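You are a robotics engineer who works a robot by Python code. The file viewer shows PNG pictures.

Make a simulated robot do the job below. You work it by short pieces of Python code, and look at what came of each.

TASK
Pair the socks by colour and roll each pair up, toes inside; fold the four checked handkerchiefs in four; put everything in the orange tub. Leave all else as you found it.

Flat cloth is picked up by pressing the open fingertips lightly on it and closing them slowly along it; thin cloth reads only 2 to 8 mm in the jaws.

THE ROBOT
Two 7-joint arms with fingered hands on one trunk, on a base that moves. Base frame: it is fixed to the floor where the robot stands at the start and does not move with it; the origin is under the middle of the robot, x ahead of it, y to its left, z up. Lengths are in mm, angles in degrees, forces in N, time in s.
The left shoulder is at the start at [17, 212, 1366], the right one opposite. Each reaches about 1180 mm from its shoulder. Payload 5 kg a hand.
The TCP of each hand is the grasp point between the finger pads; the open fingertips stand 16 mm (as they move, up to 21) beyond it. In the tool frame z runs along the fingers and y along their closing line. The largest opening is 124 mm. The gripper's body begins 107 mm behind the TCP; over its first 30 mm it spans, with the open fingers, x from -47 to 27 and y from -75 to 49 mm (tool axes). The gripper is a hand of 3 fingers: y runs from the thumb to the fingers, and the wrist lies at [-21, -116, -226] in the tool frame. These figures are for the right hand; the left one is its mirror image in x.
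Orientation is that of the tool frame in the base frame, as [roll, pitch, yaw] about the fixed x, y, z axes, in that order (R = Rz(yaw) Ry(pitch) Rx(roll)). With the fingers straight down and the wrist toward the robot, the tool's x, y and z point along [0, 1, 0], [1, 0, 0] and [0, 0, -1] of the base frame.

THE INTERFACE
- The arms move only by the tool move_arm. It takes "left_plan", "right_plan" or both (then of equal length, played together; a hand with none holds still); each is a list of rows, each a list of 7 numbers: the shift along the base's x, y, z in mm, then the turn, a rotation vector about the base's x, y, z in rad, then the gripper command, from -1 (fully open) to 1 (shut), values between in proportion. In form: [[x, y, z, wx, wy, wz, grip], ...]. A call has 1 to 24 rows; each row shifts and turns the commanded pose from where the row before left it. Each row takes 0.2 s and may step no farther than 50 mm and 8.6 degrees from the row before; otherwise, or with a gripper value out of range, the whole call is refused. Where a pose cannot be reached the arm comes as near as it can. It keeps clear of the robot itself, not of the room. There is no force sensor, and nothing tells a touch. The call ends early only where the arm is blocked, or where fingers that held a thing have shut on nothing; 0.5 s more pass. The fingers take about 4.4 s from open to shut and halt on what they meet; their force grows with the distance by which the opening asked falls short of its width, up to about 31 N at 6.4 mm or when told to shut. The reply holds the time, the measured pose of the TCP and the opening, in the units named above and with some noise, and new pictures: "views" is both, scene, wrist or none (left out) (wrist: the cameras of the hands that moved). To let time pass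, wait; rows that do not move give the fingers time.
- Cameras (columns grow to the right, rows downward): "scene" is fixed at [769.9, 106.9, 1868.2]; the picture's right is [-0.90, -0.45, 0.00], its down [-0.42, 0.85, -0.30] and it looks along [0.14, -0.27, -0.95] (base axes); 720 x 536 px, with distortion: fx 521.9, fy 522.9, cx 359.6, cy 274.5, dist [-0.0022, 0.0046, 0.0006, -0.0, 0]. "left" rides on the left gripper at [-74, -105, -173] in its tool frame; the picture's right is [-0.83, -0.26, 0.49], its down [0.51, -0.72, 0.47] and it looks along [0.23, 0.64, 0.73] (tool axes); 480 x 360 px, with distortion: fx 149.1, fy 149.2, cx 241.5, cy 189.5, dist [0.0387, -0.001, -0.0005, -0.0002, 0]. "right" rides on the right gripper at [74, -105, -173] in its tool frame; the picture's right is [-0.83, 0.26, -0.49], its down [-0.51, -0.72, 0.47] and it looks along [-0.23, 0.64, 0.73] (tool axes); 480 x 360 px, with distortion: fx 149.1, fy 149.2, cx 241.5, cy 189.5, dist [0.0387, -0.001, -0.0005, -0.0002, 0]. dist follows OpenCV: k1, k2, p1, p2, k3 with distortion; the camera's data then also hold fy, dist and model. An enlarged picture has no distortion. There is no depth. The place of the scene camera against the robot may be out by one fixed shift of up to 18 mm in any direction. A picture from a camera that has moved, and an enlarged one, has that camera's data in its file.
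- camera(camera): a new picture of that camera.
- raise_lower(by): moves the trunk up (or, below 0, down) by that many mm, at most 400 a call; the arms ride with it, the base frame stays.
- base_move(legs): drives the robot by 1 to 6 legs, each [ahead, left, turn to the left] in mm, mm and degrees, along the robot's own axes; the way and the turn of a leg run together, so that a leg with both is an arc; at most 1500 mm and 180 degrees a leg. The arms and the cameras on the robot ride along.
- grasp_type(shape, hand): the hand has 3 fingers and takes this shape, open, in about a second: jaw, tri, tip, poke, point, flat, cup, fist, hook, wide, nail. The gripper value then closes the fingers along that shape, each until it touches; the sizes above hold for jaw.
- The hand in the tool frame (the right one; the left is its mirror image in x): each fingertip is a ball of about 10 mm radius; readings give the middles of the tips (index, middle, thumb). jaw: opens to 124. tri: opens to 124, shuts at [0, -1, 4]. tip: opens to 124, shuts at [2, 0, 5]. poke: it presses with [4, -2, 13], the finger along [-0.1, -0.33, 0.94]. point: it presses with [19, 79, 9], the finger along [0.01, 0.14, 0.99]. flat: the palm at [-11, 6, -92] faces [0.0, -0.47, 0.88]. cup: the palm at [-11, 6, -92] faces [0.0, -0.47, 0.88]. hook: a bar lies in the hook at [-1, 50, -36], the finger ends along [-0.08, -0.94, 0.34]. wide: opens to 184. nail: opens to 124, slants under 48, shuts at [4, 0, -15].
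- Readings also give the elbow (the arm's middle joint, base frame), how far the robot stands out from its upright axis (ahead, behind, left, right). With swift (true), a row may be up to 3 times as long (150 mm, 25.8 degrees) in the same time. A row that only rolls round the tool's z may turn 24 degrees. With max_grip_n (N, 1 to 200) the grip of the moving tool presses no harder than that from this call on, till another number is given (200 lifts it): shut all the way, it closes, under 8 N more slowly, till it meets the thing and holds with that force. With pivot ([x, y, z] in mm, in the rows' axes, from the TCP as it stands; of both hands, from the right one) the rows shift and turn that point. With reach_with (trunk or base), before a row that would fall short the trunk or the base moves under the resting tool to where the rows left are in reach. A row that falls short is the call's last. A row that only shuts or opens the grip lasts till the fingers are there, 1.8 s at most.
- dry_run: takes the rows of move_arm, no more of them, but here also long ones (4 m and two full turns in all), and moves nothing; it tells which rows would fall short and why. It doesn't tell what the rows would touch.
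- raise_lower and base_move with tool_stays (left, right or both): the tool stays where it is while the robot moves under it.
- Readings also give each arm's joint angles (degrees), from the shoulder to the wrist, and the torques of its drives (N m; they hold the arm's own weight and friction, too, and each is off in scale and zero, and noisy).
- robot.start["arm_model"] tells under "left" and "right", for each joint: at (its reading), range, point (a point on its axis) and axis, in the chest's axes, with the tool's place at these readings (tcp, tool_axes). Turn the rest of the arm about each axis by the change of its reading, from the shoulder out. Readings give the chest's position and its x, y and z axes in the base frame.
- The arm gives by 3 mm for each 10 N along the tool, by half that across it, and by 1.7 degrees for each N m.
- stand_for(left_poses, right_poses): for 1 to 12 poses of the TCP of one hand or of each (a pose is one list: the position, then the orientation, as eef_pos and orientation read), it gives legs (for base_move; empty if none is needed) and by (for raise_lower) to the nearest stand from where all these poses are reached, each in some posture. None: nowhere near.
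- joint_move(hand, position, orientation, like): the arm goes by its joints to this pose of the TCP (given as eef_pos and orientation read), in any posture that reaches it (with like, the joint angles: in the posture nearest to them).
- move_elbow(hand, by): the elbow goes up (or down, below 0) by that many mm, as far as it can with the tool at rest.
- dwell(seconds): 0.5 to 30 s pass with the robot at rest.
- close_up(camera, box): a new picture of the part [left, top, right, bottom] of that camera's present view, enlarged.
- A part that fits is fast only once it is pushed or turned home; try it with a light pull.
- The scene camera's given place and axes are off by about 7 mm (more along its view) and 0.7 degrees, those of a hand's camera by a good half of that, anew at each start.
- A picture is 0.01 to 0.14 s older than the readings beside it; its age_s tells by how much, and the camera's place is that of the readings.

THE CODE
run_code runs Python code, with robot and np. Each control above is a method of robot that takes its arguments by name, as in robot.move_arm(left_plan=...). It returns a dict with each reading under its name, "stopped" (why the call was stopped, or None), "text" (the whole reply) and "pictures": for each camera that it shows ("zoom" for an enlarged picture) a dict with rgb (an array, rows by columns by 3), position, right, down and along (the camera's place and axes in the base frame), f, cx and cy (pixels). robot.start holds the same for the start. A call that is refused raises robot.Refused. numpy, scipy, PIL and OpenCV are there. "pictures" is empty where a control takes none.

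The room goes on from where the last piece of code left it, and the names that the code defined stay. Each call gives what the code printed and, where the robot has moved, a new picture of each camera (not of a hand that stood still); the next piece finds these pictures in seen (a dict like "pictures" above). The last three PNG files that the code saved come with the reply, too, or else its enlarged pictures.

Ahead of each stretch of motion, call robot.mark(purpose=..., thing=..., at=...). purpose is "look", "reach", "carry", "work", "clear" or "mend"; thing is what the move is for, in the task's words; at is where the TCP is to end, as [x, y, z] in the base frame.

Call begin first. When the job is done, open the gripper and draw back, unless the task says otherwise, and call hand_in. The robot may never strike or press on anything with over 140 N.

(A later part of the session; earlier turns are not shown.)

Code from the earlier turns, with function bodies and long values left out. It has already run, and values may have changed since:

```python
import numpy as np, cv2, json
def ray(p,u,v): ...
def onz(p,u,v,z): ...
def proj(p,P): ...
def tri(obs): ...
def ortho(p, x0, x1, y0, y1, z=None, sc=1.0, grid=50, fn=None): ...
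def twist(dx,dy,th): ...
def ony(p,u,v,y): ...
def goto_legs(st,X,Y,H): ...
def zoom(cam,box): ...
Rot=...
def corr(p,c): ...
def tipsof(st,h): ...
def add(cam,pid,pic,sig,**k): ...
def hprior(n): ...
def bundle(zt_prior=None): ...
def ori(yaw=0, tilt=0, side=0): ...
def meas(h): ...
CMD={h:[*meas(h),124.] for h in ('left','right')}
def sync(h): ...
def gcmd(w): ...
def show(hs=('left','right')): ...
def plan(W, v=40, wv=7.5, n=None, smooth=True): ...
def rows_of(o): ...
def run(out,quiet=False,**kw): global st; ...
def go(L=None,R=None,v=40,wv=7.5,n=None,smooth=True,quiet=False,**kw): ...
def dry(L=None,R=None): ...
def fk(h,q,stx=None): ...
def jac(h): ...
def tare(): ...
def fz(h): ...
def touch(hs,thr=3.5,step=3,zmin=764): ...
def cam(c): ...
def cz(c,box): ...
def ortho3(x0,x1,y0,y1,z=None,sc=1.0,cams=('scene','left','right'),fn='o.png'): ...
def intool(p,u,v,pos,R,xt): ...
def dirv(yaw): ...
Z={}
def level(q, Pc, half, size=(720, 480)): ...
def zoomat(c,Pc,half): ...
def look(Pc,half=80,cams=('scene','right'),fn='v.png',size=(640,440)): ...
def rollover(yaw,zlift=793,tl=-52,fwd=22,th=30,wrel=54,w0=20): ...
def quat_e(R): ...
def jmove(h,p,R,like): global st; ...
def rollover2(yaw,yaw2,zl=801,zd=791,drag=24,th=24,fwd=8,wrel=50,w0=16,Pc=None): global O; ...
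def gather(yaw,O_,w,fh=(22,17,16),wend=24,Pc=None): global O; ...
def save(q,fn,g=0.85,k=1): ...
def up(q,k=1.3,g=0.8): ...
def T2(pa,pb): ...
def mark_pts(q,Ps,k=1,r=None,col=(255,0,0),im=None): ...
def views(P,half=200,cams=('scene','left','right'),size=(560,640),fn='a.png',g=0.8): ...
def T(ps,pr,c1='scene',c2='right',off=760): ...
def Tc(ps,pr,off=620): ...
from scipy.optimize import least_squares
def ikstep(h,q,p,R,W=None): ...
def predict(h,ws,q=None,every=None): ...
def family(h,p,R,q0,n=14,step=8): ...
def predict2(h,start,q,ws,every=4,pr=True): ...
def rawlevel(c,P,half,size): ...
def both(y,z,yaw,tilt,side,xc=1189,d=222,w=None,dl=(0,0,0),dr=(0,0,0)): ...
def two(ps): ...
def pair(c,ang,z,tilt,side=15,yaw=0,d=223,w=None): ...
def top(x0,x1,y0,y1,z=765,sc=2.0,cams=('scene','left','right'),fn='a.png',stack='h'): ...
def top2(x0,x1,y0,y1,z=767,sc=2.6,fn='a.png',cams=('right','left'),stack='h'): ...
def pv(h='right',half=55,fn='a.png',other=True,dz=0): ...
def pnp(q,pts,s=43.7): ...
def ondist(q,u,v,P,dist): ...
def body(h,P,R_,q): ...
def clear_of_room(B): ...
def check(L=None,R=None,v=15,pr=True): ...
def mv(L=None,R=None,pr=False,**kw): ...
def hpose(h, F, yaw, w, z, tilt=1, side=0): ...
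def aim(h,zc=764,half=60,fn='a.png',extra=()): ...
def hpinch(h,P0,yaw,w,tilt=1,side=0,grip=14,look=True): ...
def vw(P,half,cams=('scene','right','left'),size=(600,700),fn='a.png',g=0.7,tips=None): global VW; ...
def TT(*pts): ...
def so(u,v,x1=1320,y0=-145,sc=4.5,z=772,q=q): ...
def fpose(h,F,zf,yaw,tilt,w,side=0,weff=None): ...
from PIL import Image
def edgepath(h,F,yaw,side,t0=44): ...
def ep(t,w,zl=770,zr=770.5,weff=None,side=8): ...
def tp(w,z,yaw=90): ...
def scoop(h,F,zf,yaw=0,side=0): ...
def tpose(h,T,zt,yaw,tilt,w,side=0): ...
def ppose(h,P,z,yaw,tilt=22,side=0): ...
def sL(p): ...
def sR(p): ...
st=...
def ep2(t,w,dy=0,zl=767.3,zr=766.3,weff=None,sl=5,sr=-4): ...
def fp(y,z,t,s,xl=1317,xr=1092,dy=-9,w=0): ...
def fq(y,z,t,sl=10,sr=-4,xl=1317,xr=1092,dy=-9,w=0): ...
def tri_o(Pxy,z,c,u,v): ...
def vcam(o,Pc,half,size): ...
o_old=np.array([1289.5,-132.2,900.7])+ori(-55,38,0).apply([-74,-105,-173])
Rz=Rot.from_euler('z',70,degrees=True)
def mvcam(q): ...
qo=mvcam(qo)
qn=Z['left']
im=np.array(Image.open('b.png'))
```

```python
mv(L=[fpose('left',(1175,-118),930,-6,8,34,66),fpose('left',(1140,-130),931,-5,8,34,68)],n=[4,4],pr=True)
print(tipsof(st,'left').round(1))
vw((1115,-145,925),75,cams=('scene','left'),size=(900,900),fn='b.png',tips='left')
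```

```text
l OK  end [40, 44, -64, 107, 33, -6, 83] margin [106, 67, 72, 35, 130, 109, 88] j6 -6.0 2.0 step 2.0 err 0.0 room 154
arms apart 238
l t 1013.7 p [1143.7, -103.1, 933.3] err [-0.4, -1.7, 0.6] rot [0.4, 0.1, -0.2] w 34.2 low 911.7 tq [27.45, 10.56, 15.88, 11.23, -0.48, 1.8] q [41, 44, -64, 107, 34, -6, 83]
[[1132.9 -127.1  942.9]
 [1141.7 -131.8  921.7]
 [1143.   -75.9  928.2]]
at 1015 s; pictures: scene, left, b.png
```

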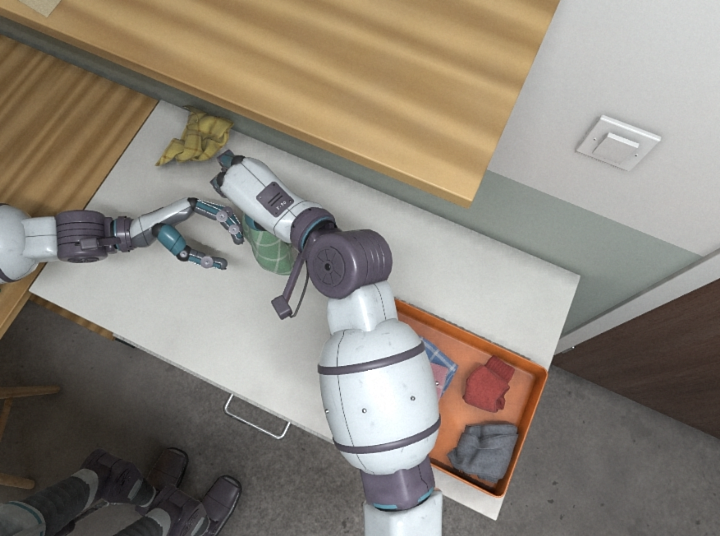

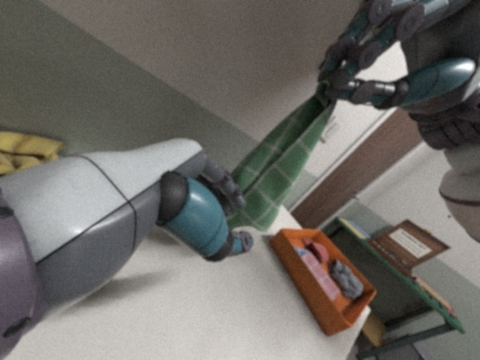

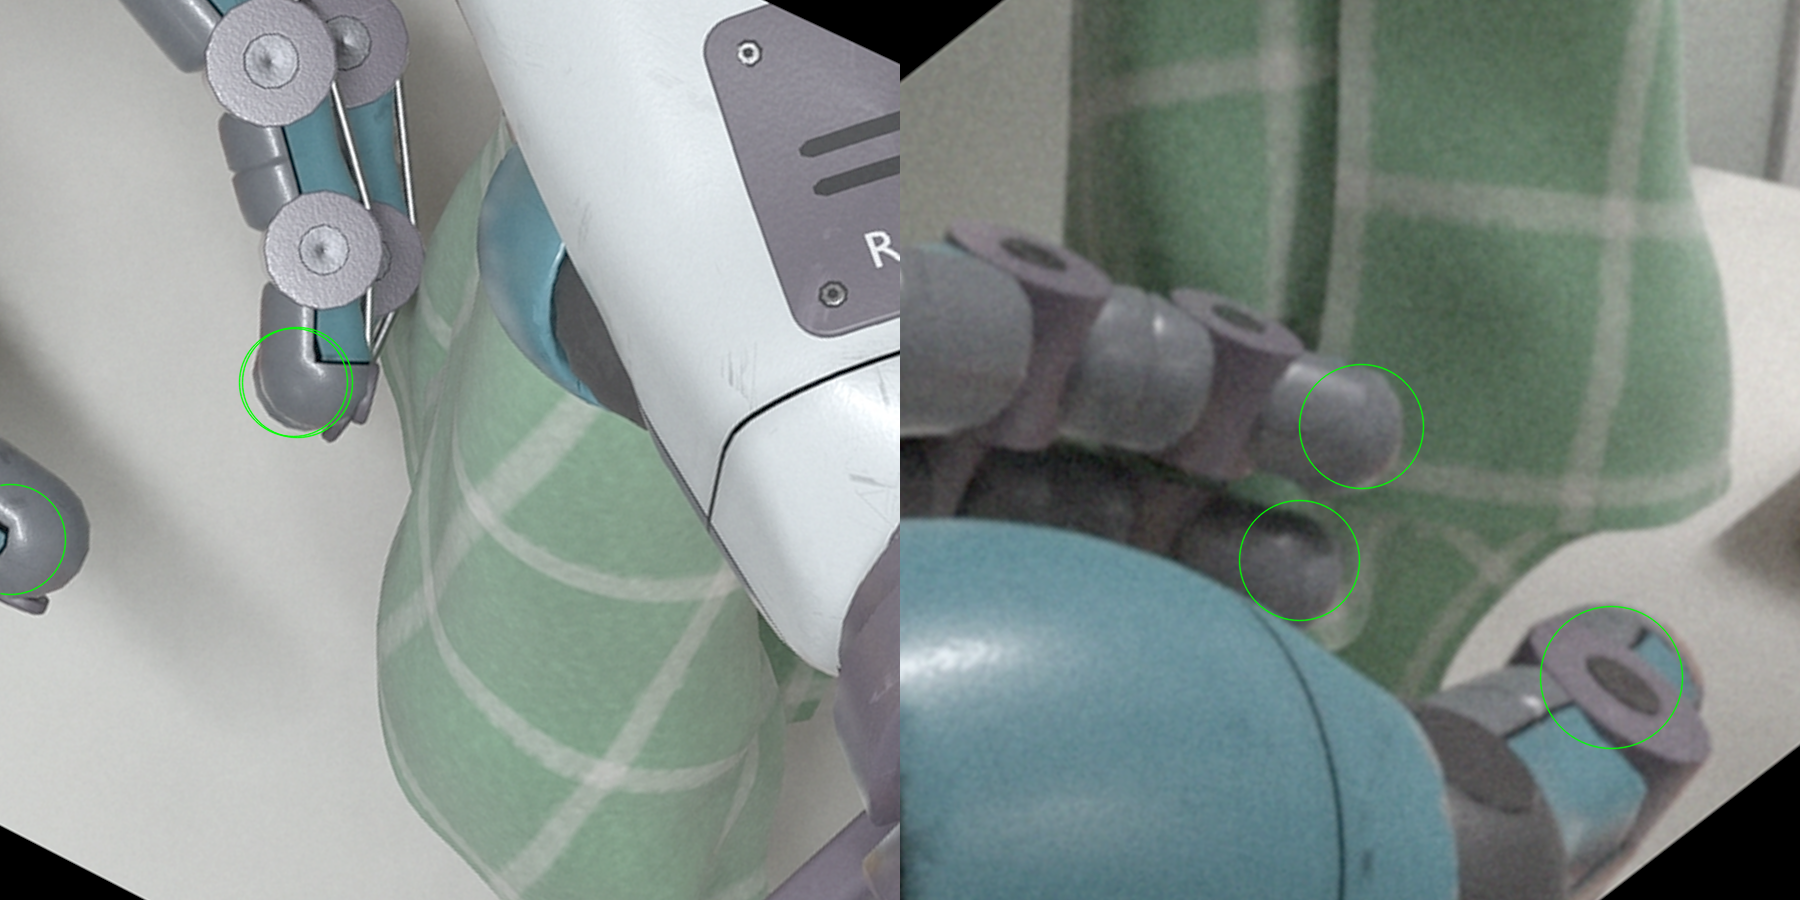

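```python
q2=Z['left']
print('B up1',tri([(qn,415,285),(q2,452,192)]),'B st1',tri([(qn,568,478),(q2,680,492)]),'x',tri([(qn,578,295),(q2,718,218)]),'D up',tri([(qn,365,207),(q2,382,70)]),tri([(qn,368,412),(q2,382,70)]))
mv(L=[fpose('left',(1138,-160),932,-5,8,34,68)],n=[5])
print(tipsof(st,'left').round(1))
vw((1115,-150,925),75,cams=('scene','left'),size=(900,900),fn='b.png',tips='left')
```

```text
B up1 (array([1126.6, -134.5,  975.5]), [np.float64(0.0), np.float64(0.0)]) B st1 (array([1108.1, -104.2,  929.5]), [np.float64(0.0), np.float64(0.0)]) x (array([1100.4, -106.4,  971.2]), [np.float64(0.1), np.float64(0.1)]) D up (array([1129.7, -144.9,  992. ]), [np.float64(0.3), np.float64(0.3)]) (array([1150.7, -129.7,  976.3]), [np.float64(22.0), np.float64(22.0)])
l t 1016.1 p [1141.0, -133.2, 933.8] err [-1.1, -1.8, 0.1] rot [0.4, 0.2, -0.3] w 34.2 low 912.2 tq [28.8, 8.45, 16.64, 9.75, -0.56, 1.83] q [46, 43, -68, 103, 37, -4, 83]
[[1130.2 -157.2  943.4]
 [1138.9 -161.9  922.2]
 [1140.3 -106.   928.7]]
at 1017 s; pictures: scene, left, b.png
```

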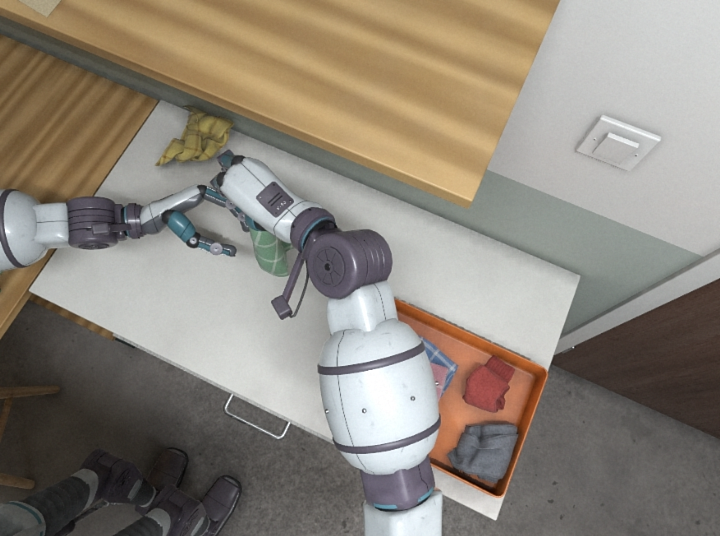

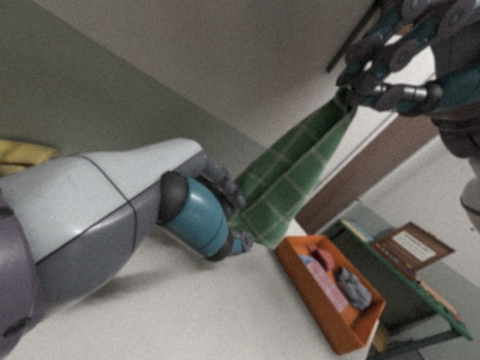

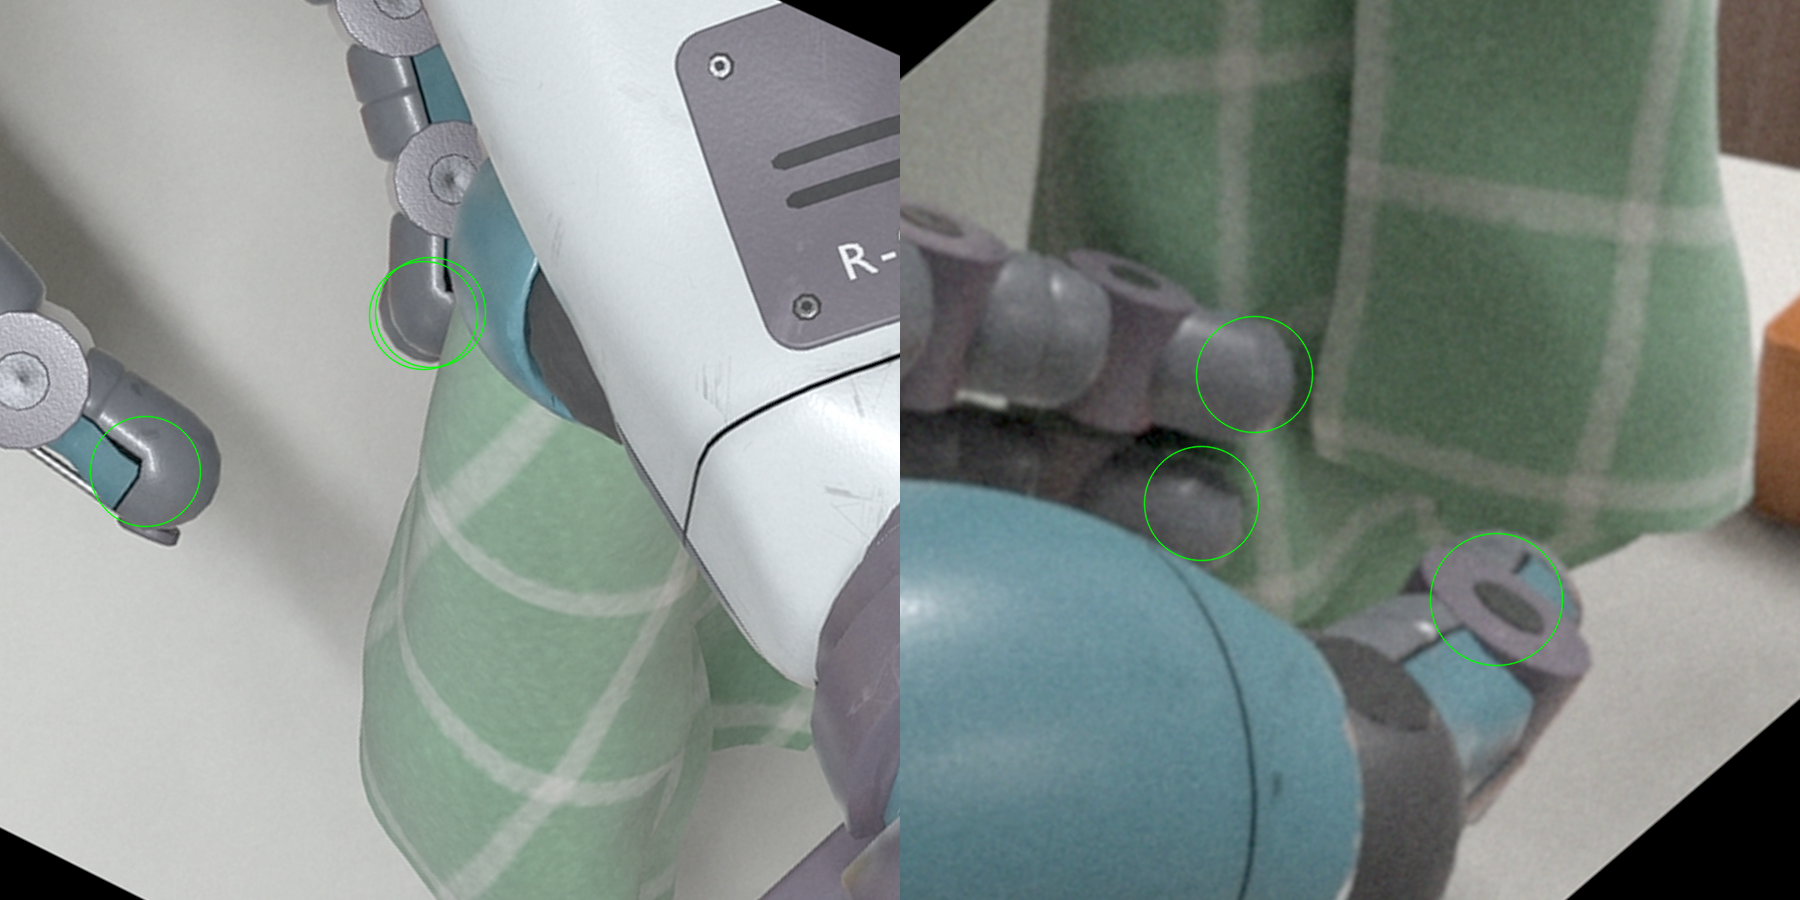

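```python
q3=Z['left']
print('x',TT((405,600),(1632,222)),TT((432,508),(1632,222)))
def quad(q,pts,d0=250,L=43.7):
    rs=[ray(q,*p) for p in pts]; o=rs[0][0]
    def fr(t):
        P=[o+r[1]*k for r,k in zip(rs,t)]
        return [np.linalg.norm(P[i]-P[(i+1)%4])-L for i in range(4)]+[np.linalg.norm(P[0]-P[2])-L*2**.5,np.linalg.norm(P[1]-P[3])-L*2**.5]
    out=[]
    for dd in ([0,0,25,25],[0,20,45,25],[20,0,25,45]):
        r_=least_squares(fr,np.array(dd)+d0); out.append((round(r_.cost,2),np.round([o+r[1]*k for r,k in zip(rs,r_.x)]).tolist()))
    return out
for o_ in quad(q3,[(465,178),(732,222),(695,492),(435,437)]): print(o_)
print(q3['position'])
o,d=ray(q3,415,455); print([(o+d*t).round().tolist() for t in (230,245,260,275,290)])
```

```text
x ([1084.0, -118.2, 963.2], [0.3, 0.3]) ([1090.0, -122.9, 967.4], [7.5, 7.5])
(np.float64(0.23), [[1104.0, -155.0, 968.0], [1096.0, -112.0, 969.0], [1103.0, -111.0, 925.0], [1115.0, -153.0, 926.0]])
(np.float64(1.71), [[1104.0, -155.0, 968.0], [1078.0, -121.0, 961.0], [1100.0, -112.0, 924.0], [1113.0, -154.0, 925.0]])
(np.float64(0.23), [[1104.0, -155.0, 968.0], [1096.0, -112.0, 969.0], [1103.0, -111.0, 925.0], [1115.0, -153.0, 926.0]])
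[1285.2  -23.9 1051.7]
[[1130.0, -146.0, 933.0], [1120.0, -153.0, 925.0], [1110.0, -161.0, 918.0], [1100.0, -169.0, 910.0], [1090.0, -177.0, 902.0]]
at 1017 s; pictures: none, as the robot has not moved
```

```python
mv(L=[fpose('left',(1120,-172),934,-18,8,34,68)],R=[((1100,-150,1135),ori(95,40,0),0)],n=[7],pr=True)
print(tipsof(st,'left').round(1))
vw((1110,-150,925),75,cams=('scene','left'),size=(900,900),fn='b.png',tips='left')
```

```text
l OK  end [74, 41, -101, 94, 39, 15, 95] margin [96, 64, 46, 41, 123, 100, 77] j6 -4.0 15.0 step 5.5 err 0.0 room 155
r OK  end [52, 41, -33, 94, 124, -72, -64] margin [109, 64, 114, 33, 40, 43, 108] j6 -72.0 -44.0 step 4.2 err 0.0001 room 110
arms apart 227 tcp dist 201..206 end 201
l t 1018.9 p [1129.9, -146.8, 937.7] err [-0.2, -1.5, 2.0] rot [0.4, 0.5, 0.0] w 34.2 low 916.2 tq [36.83, 6.1, 17.93, 4.54, 0.09, 1.78] q [74, 41, -101, 94, 38, 16, 96]
r t 1018.9 p [1099.3, -148.6, 1135.9] err [-0.7, 1.4, 0.9] rot [0.0, -0.0, -0.1] w 0.0 low 1121.9 tq [34.68, 14.39, 15.96, 8.34, 1.76, 0.89] q [52, 41, -33, 94, 124, -72, -64]
[[1114.2 -167.8  947.5]
 [1121.4 -174.4  926.2]
 [1135.2 -120.1  932.5]]
at 1020 s; pictures: scene, right, left, b.png
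```

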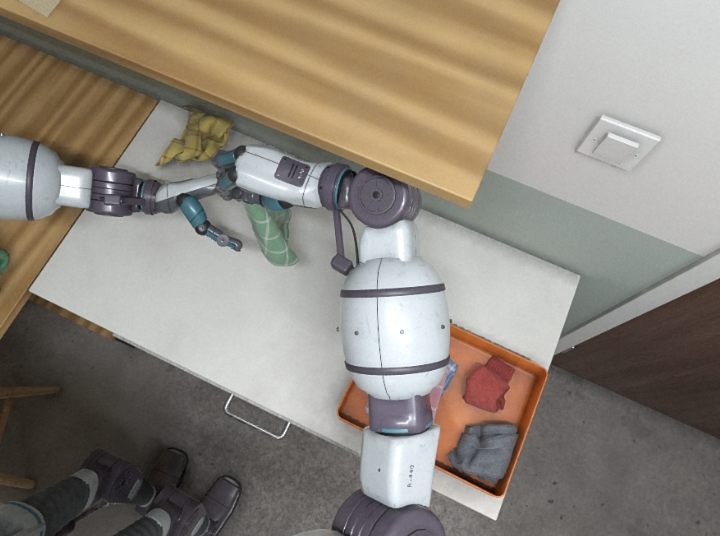

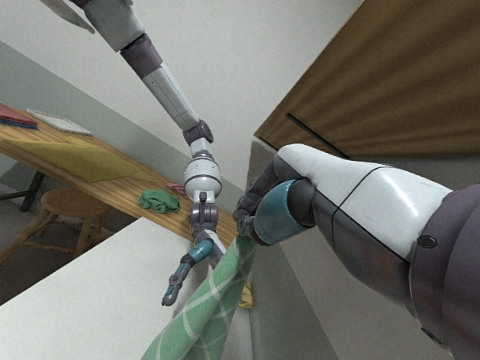

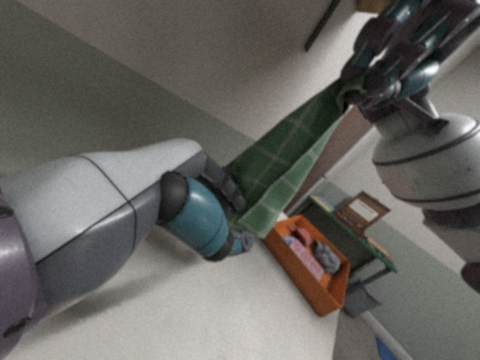

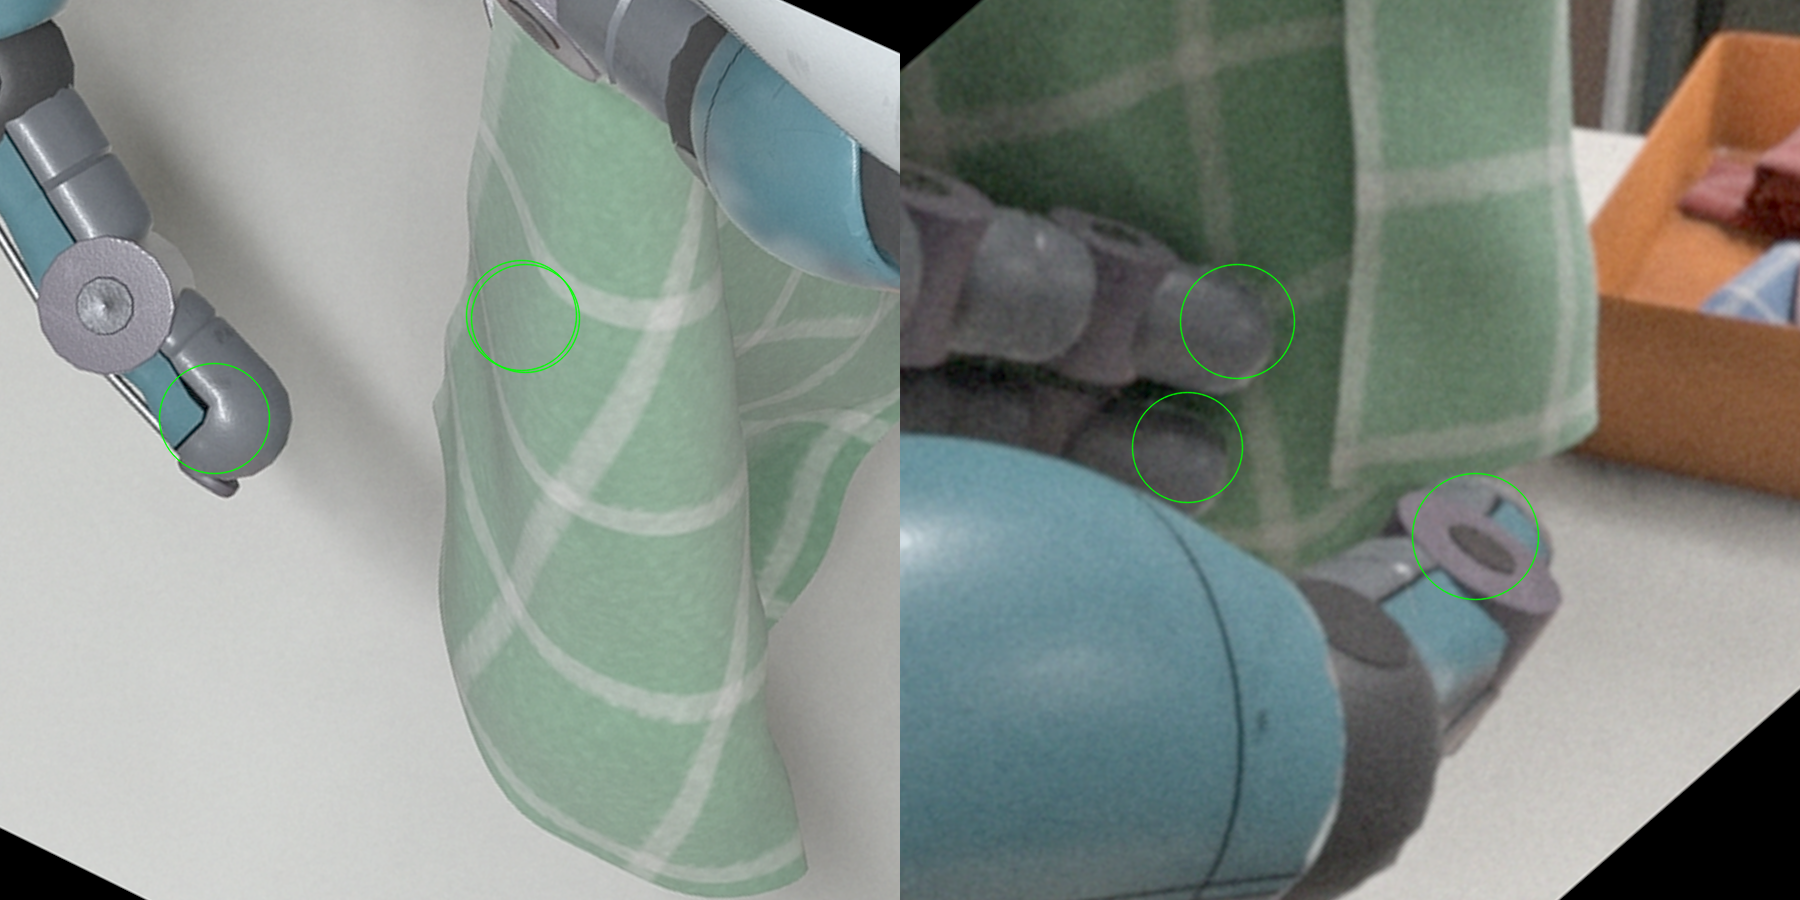

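```python
print('B',TT((433,405),(1332,490)),'B st1',TT((470,690),(1555,425)),'x',TT((505,580),(1560,162)))
for o_ in quad(Z['left'],[(470,192),(660,162),(655,425),(447,455)]): print(o_)
print(CMD['left'][0])
```

```text
B ([1118.6, -151.4, 922.8], [1.8, 1.8]) B st1 ([1075.6, -126.2, 917.1], [2.5, 2.5]) x ([1071.5, -130.2, 965.5], [2.3, 2.3])
(np.float64(2.04), [[1111.0, -146.0, 972.0], [1072.0, -128.0, 965.0], [1084.0, -122.0, 922.0], [1118.0, -147.0, 930.0]])
(np.float64(2.04), [[1111.0, -146.0, 972.0], [1072.0, -128.0, 965.0], [1084.0, -122.0, 922.0], [1118.0, -147.0, 930.0]])
(np.float64(9.28), [[1076.0, -161.0, 956.0], [1089.0, -124.0, 972.0], [1114.0, -115.0, 941.0], [1104.0, -153.0, 920.0]])
[1130.13925307 -145.33120274  935.70018672]
at 1020 s; pictures: none, as the robot has not moved
```

```python
mv(L=[((1107,-143,938),ori(-25,7,68),30)],n=[4],pr=True)
vw((1110,-145,930),60,cams=('scene','left'),size=(900,800),fn='a.png')
mv(L=[((1106,-142,938),ori(-25,7,68),0)],n=[6],max_grip_n=15)
print(tipsof(st,'left').round(1))
vw((1110,-145,930),60,cams=('scene','left'),size=(900,800),fn='b.png')
```

```text
l OK  end [82, 36, -111, 90, 35, 22, 103] margin [88, 59, 36, 50, 126, 93, 69] j6 15.0 22.0 step 5.4 err 0.0001 room 157
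arms apart 210
l t 1022.1 p [1107.1, -144.5, 938.3] err [0.1, -1.5, 0.3] rot [0.5, 0.2, -0.0] w 30.6 low 915.6 tq [38.91, 2.44, 17.52, 3.43, 0.08, 1.56] q [82, 36, -111, 90, 35, 22, 104]
l t 1028.5 p [1105.6, -143.7, 938.8] err [-0.4, -1.7, 0.8] rot [0.5, 0.1, -0.0] w 2.0 low 914.6 tq [39.68, 2.46, 17.5, 2.82, 0.01, 1.7] q [82, 36, -111, 90, 35, 22, 104]
[[1096.2 -149.   946. ]
 [1104.4 -150.9  924.6]
 [1106.5 -135.9  938.1]]
at 1030 s; pictures: scene, left, a.png, b.png
```

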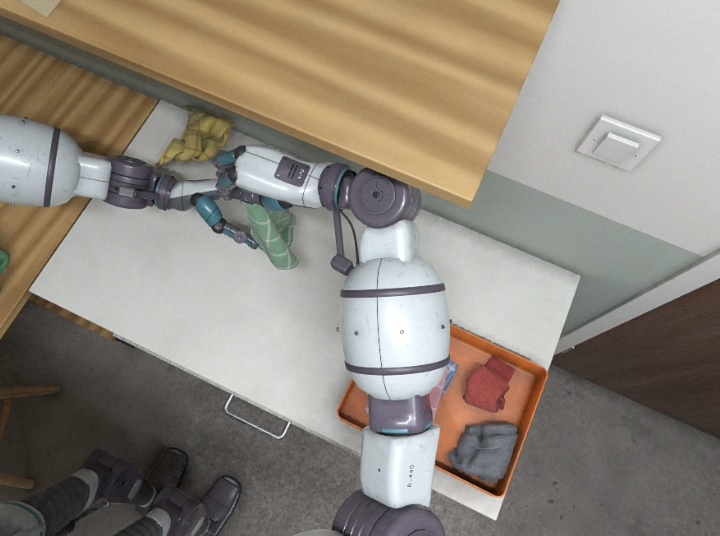

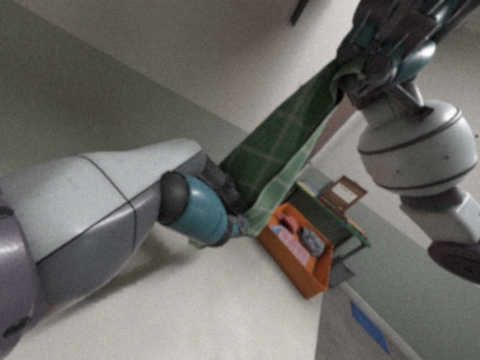

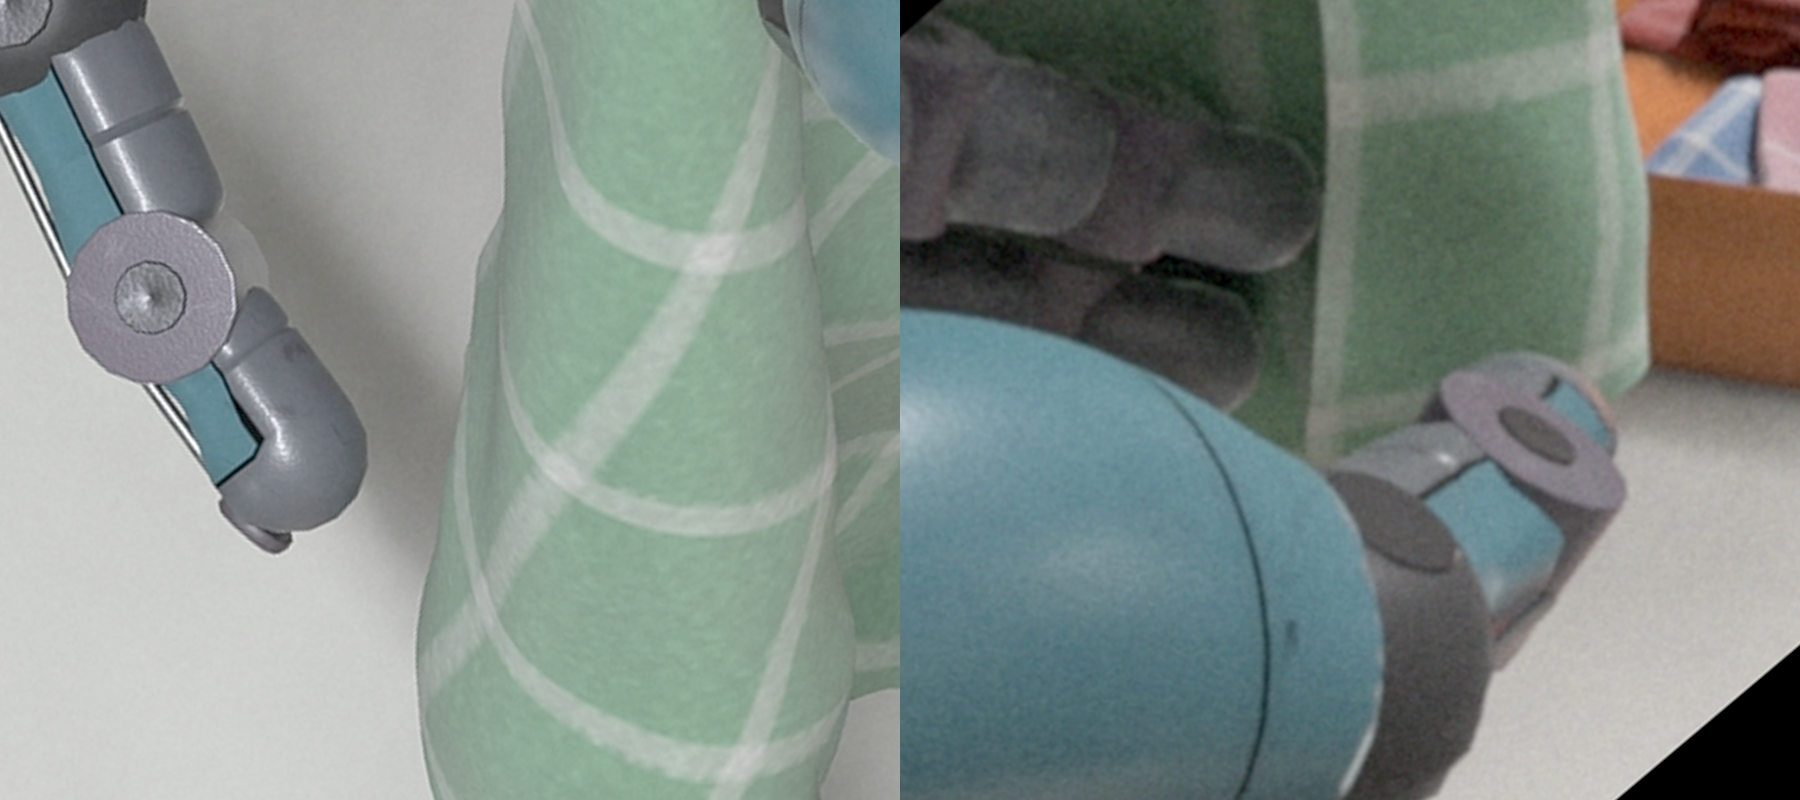

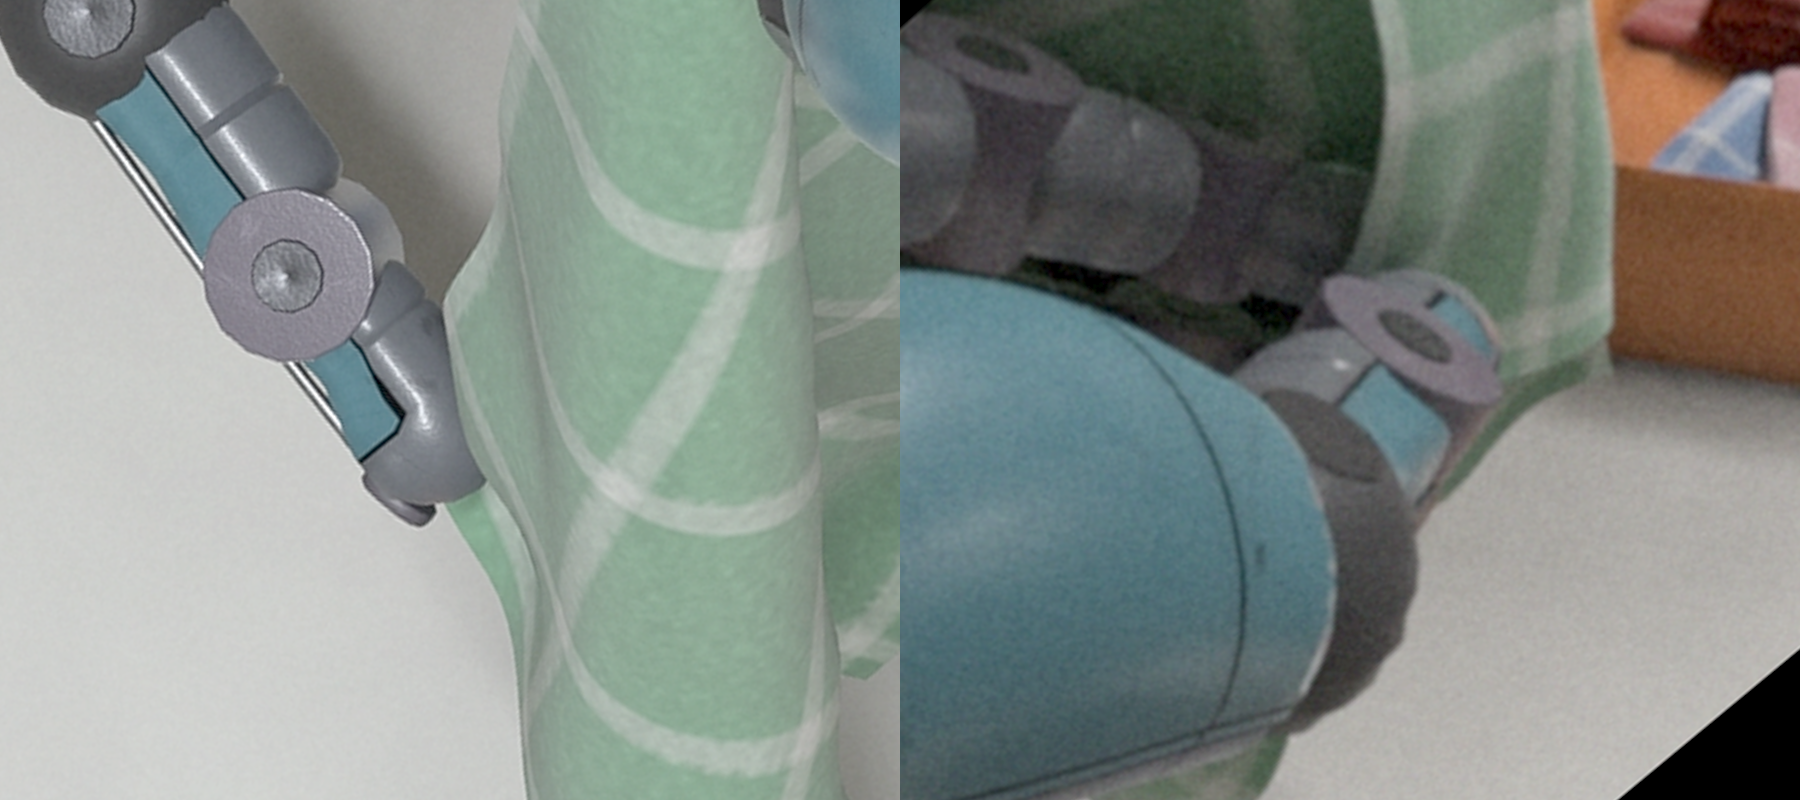

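```python
robot.mark(purpose='work',thing='green handkerchief: spread it between both hands',at=[1325,-130,1060])
LW=[];RW=[]
for k,(a,yr) in enumerate([(22,75),(45,50),(68,22),(90,-5)]):
    u=(k+1)/4; PR=np.array([1100+18*u,-150+15*u,1135-75*u]); d=196+8*u
    PL=PR+[d*np.sin(np.radians(a)),6,-d*np.cos(np.radians(a))]
    LW.append((PL,ori(-25*(1-u),7+18*u,68-45*u),0)); RW.append((PR,ori(yr,40-12*u,0),0))
if check(L=LW,R=RW):
    mv(L=LW,R=RW,v=25)
    vw((1200,-135,930),200,cams=('scene','left','right'),size=(620,800),fn='b.png')
```

```text
l OK  end [55, 62, -65, 132, 8, -50, 89] margin [88, 59, 36, 12, 129, 65, 69] j6 -50.0 22.0 step 3.5 err 0.0001 room 168
r OK  end [29, 22, -35, 132, -15, -86, 43] margin [95, 45, 107, 11, 40, 29, 107] j6 -86.0 -33.0 step 9.4 err 0.0001 room 113
arms apart 67 tcp dist 196..204 end 204
l t 1033.1 p [1321.2, -130.0, 1060.1] err [-0.8, -1.0, 0.1] rot [0.3, 0.8, 0.3] w 0.0 low 1043.0 tq [27.1, 15.69, 18.69, 5.66, -1.92, 0.1] q [57, 62, -66, 132, 8, -50, 91]
r t 1033.1 p [1117.7, -134.8, 1060.5] err [-0.3, 0.2, 0.5] rot [-0.1, -0.4, 0.1] w 0.0 low 1045.8 tq [23.0, 6.15, 9.89, 11.54, -1.47, 0.84] q [29, 21, -35, 132, -16, -86, 43]
at 1035 s; pictures: scene, right, left, b.png
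```

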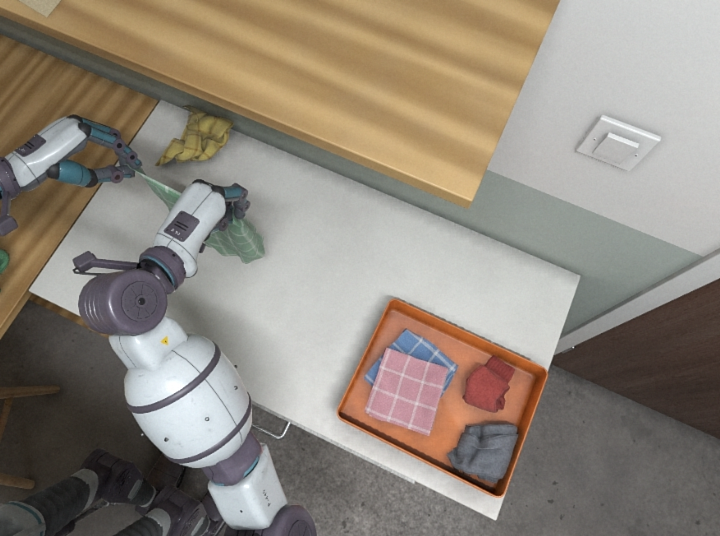

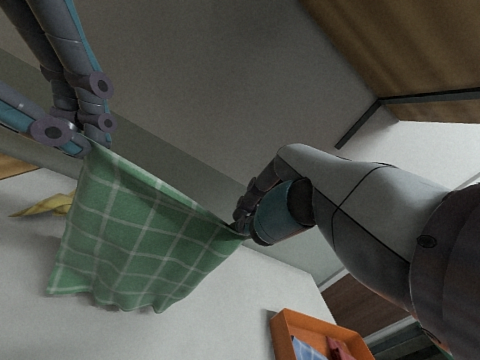

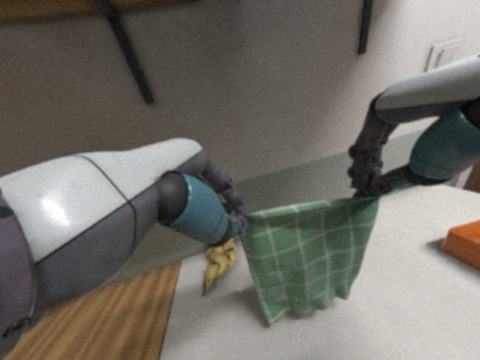

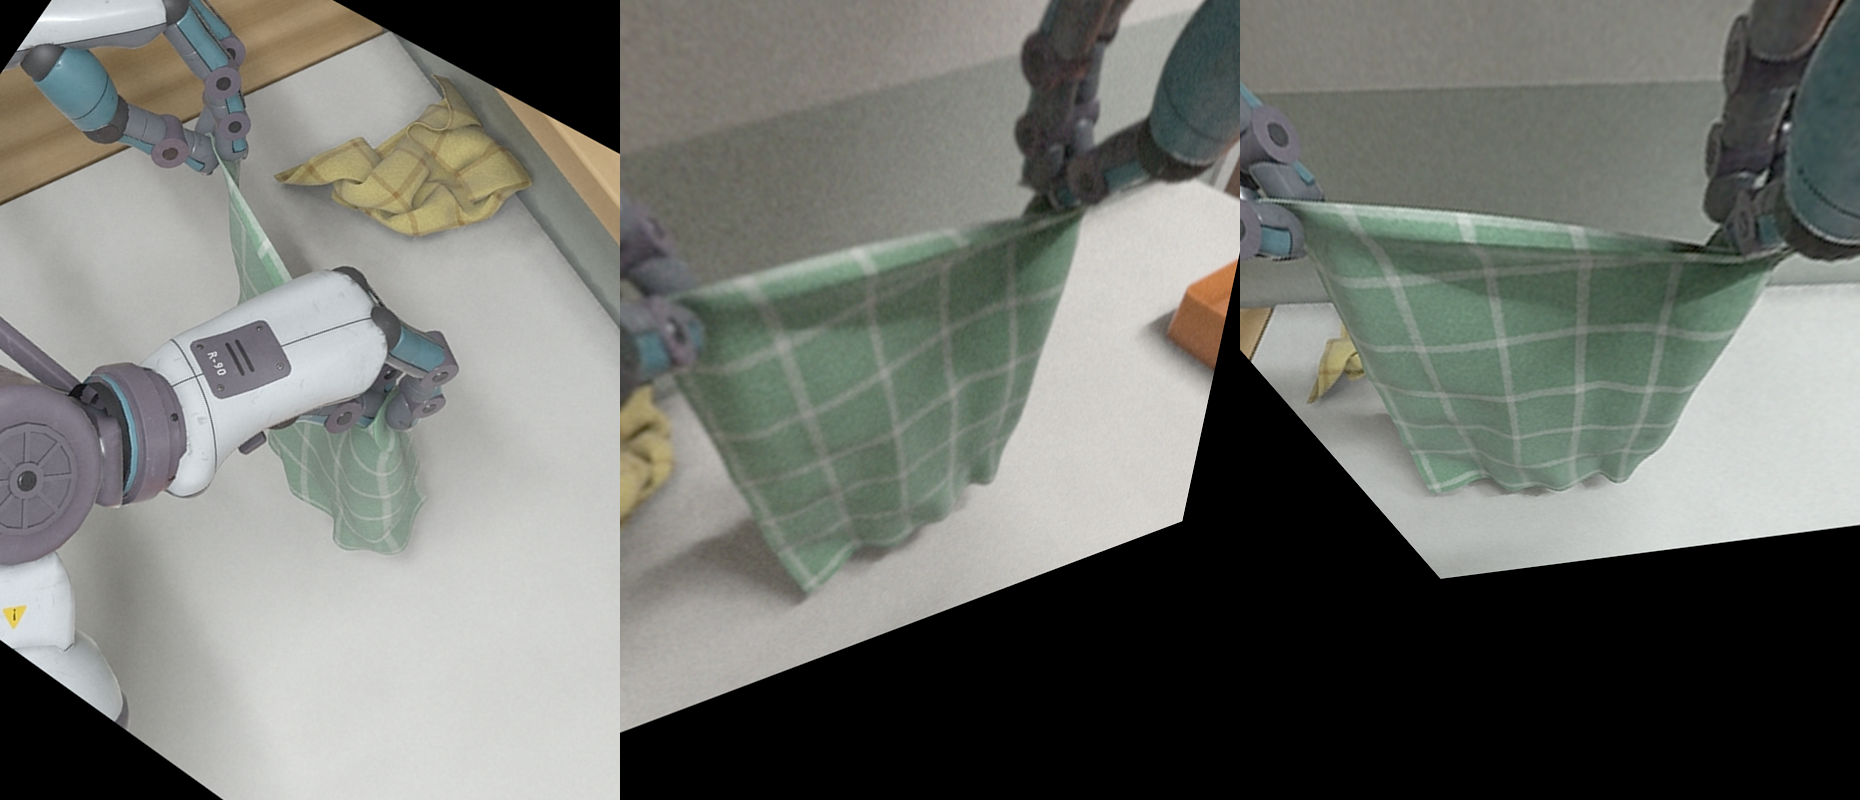

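```python
for yaw,t,sd in [(-60,20,0),(-75,15,0),(-75,25,0),(-75,15,-20),(-90,10,-25),(-90,20,-25),(-90,0,-35)]:
    print(yaw,t,sd); check(L=[((1320,-129,1060),ori(0,20,55),0)],R=[((1120,-135,1060),ori(yaw,t,sd),0)])
```

```text
-60 20 0
l OK  end [46, 66, -59, 120, 11, -10, 106] margin [112, 81, 80, 12, 153, 65, 66] j6 -50.0 -10.0 step 3.0 err 0.0 room 205
r BAD end [38, -2, -37, 111, -54, -124, 58] margin [95, 21, 109, 12, 110, -9, 114] j6 -124.0 -86.0 step 3.6 err 0.0 room 131
arms apart 61 tcp dist 200..204 end 200
-75 15 0
l OK  end [46, 66, -59, 120, 11, -10, 106] margin [112, 81, 80, 12, 153, 65, 66] j6 -50.0 -10.0 step 2.3 err 0.0 room 204
r BAD end [41, -6, -32, 104, -58, -133, 63] margin [95, 17, 110, 12, 106, -18, 109] j6 -133.0 -86.0 step 3.3 err 0.0 room 100
arms apart 58 tcp dist 200..204 end 200
-75 25 0
l OK  end [46, 66, -59, 120, 11, -10, 106] margin [112, 81, 80, 12, 153, 65, 66] j6 -50.0 -10.0 step 2.3 err 0.0 room 204
r BAD end [41, -5, -37, 102, -65, -131, 62] margin [95, 18, 107, 12, 99, -16, 110] j6 -131.0 -86.0 step 4.0 err 0.0 room 133
arms apart 38 tcp dist 200..204 end 200
-75 15 -20
l OK  end [46, 66, -59, 120, 11, -10, 106] margin [112, 81, 80, 12, 153, 65, 66] j6 -50.0 -10.0 step 2.5 err 0.0 room 204
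r BAD end [32, -6, -32, 115, -57, -117, 75] margin [94, 17, 111, 12, 107, -2, 97] j6 -117.0 -86.0 step 3.3 err 0.0 room 147
arms apart 65 tcp dist 200..204 end 200
-90 10 -25
l OK  end [46, 66, -59, 120, 11, -10, 106] margin [112, 81, 80, 12, 153, 65, 66] j6 -50.0 -10.0 step 2.0 err 0.0 room 204
r BAD end [32, -11, -29, 111, -64, -120, 85] margin [94, 12, 111, 12, 100, -5, 87] j6 -120.0 -86.0 step 3.3 err 0.0 room 133
arms apart 62 tcp dist 200..204 end 200
-90 20 -25
l OK  end [46, 66, -59, 120, 11, -10, 106] margin [112, 81, 80, 12, 153, 65, 66] j6 -50.0 -10.0 step 2.1 err 0.0 room 204
r BAD end [32, -9, -33, 108, -70, -119, 83] margin [94, 14, 109, 12, 94, -4, 89] j6 -119.0 -86.0 step 4.0 err 0.0 room 158
arms apart 42 tcp dist 200..204 end 200
-90 0 -35
l OK  end [46, 66, -59, 120, 11, -10, 106] margin [112, 81, 80, 12, 153, 65, 66] j6 -50.0 -10.0 step 1.9 err 0.0 room 204
r OK  end [26, -13, -25, 118, -58, -111, 94] margin [91, 10, 112, 12, 106, 4, 78] j6 -111.0 -86.0 step 2.8 err 0.0 room 136
arms apart 66 tcp dist 200..204 end 200
at 1035 s; pictures: none, as the robot has not moved
```

```python
LW=[((1316,-129,1060),ori(0,20,42),0)]; RW=[((1120,-140,1060),ori(-82,8,-36),0)]
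mv(L=LW,R=RW,pr=True)
vw((1180,-135,930),190,cams=('scene','left','right'),size=(620,800),fn='b.png')
```

```text
l OK  end [54, 66, -64, 126, 15, -27, 97] margin [113, 81, 80, 12, 149, 65, 75] j6 -50.0 -27.0 step 1.2 err 0.0 room 202
r OK  end [25, -8, -29, 119, -58, -106, 89] margin [91, 15, 112, 12, 106, 9, 83] j6 -106.0 -86.0 step 3.0 err 0.0 room 155
arms apart 55 tcp dist 196..204 end 196
l t 1037.8 p [1316.3, -130.4, 1060.6] err [0.3, -1.4, 0.6] rot [0.3, 0.3, -0.1] w 0.0 low 1039.4 tq [25.29, 16.26, 18.51, 5.53, -1.13, 1.13] q [53, 66, -64, 125, 16, -26, 97]
r t 1037.8 p [1119.0, -141.0, 1060.7] err [-1.0, -1.0, 0.7] rot [-0.3, 0.4, -0.3] w 0.0 low 1039.7 tq [23.83, -6.68, 3.27, 11.49, -1.09, 1.19] q [29, -1, -34, 119, -52, -113, 95]
at 1039 s; pictures: scene, right, left, b.png
```

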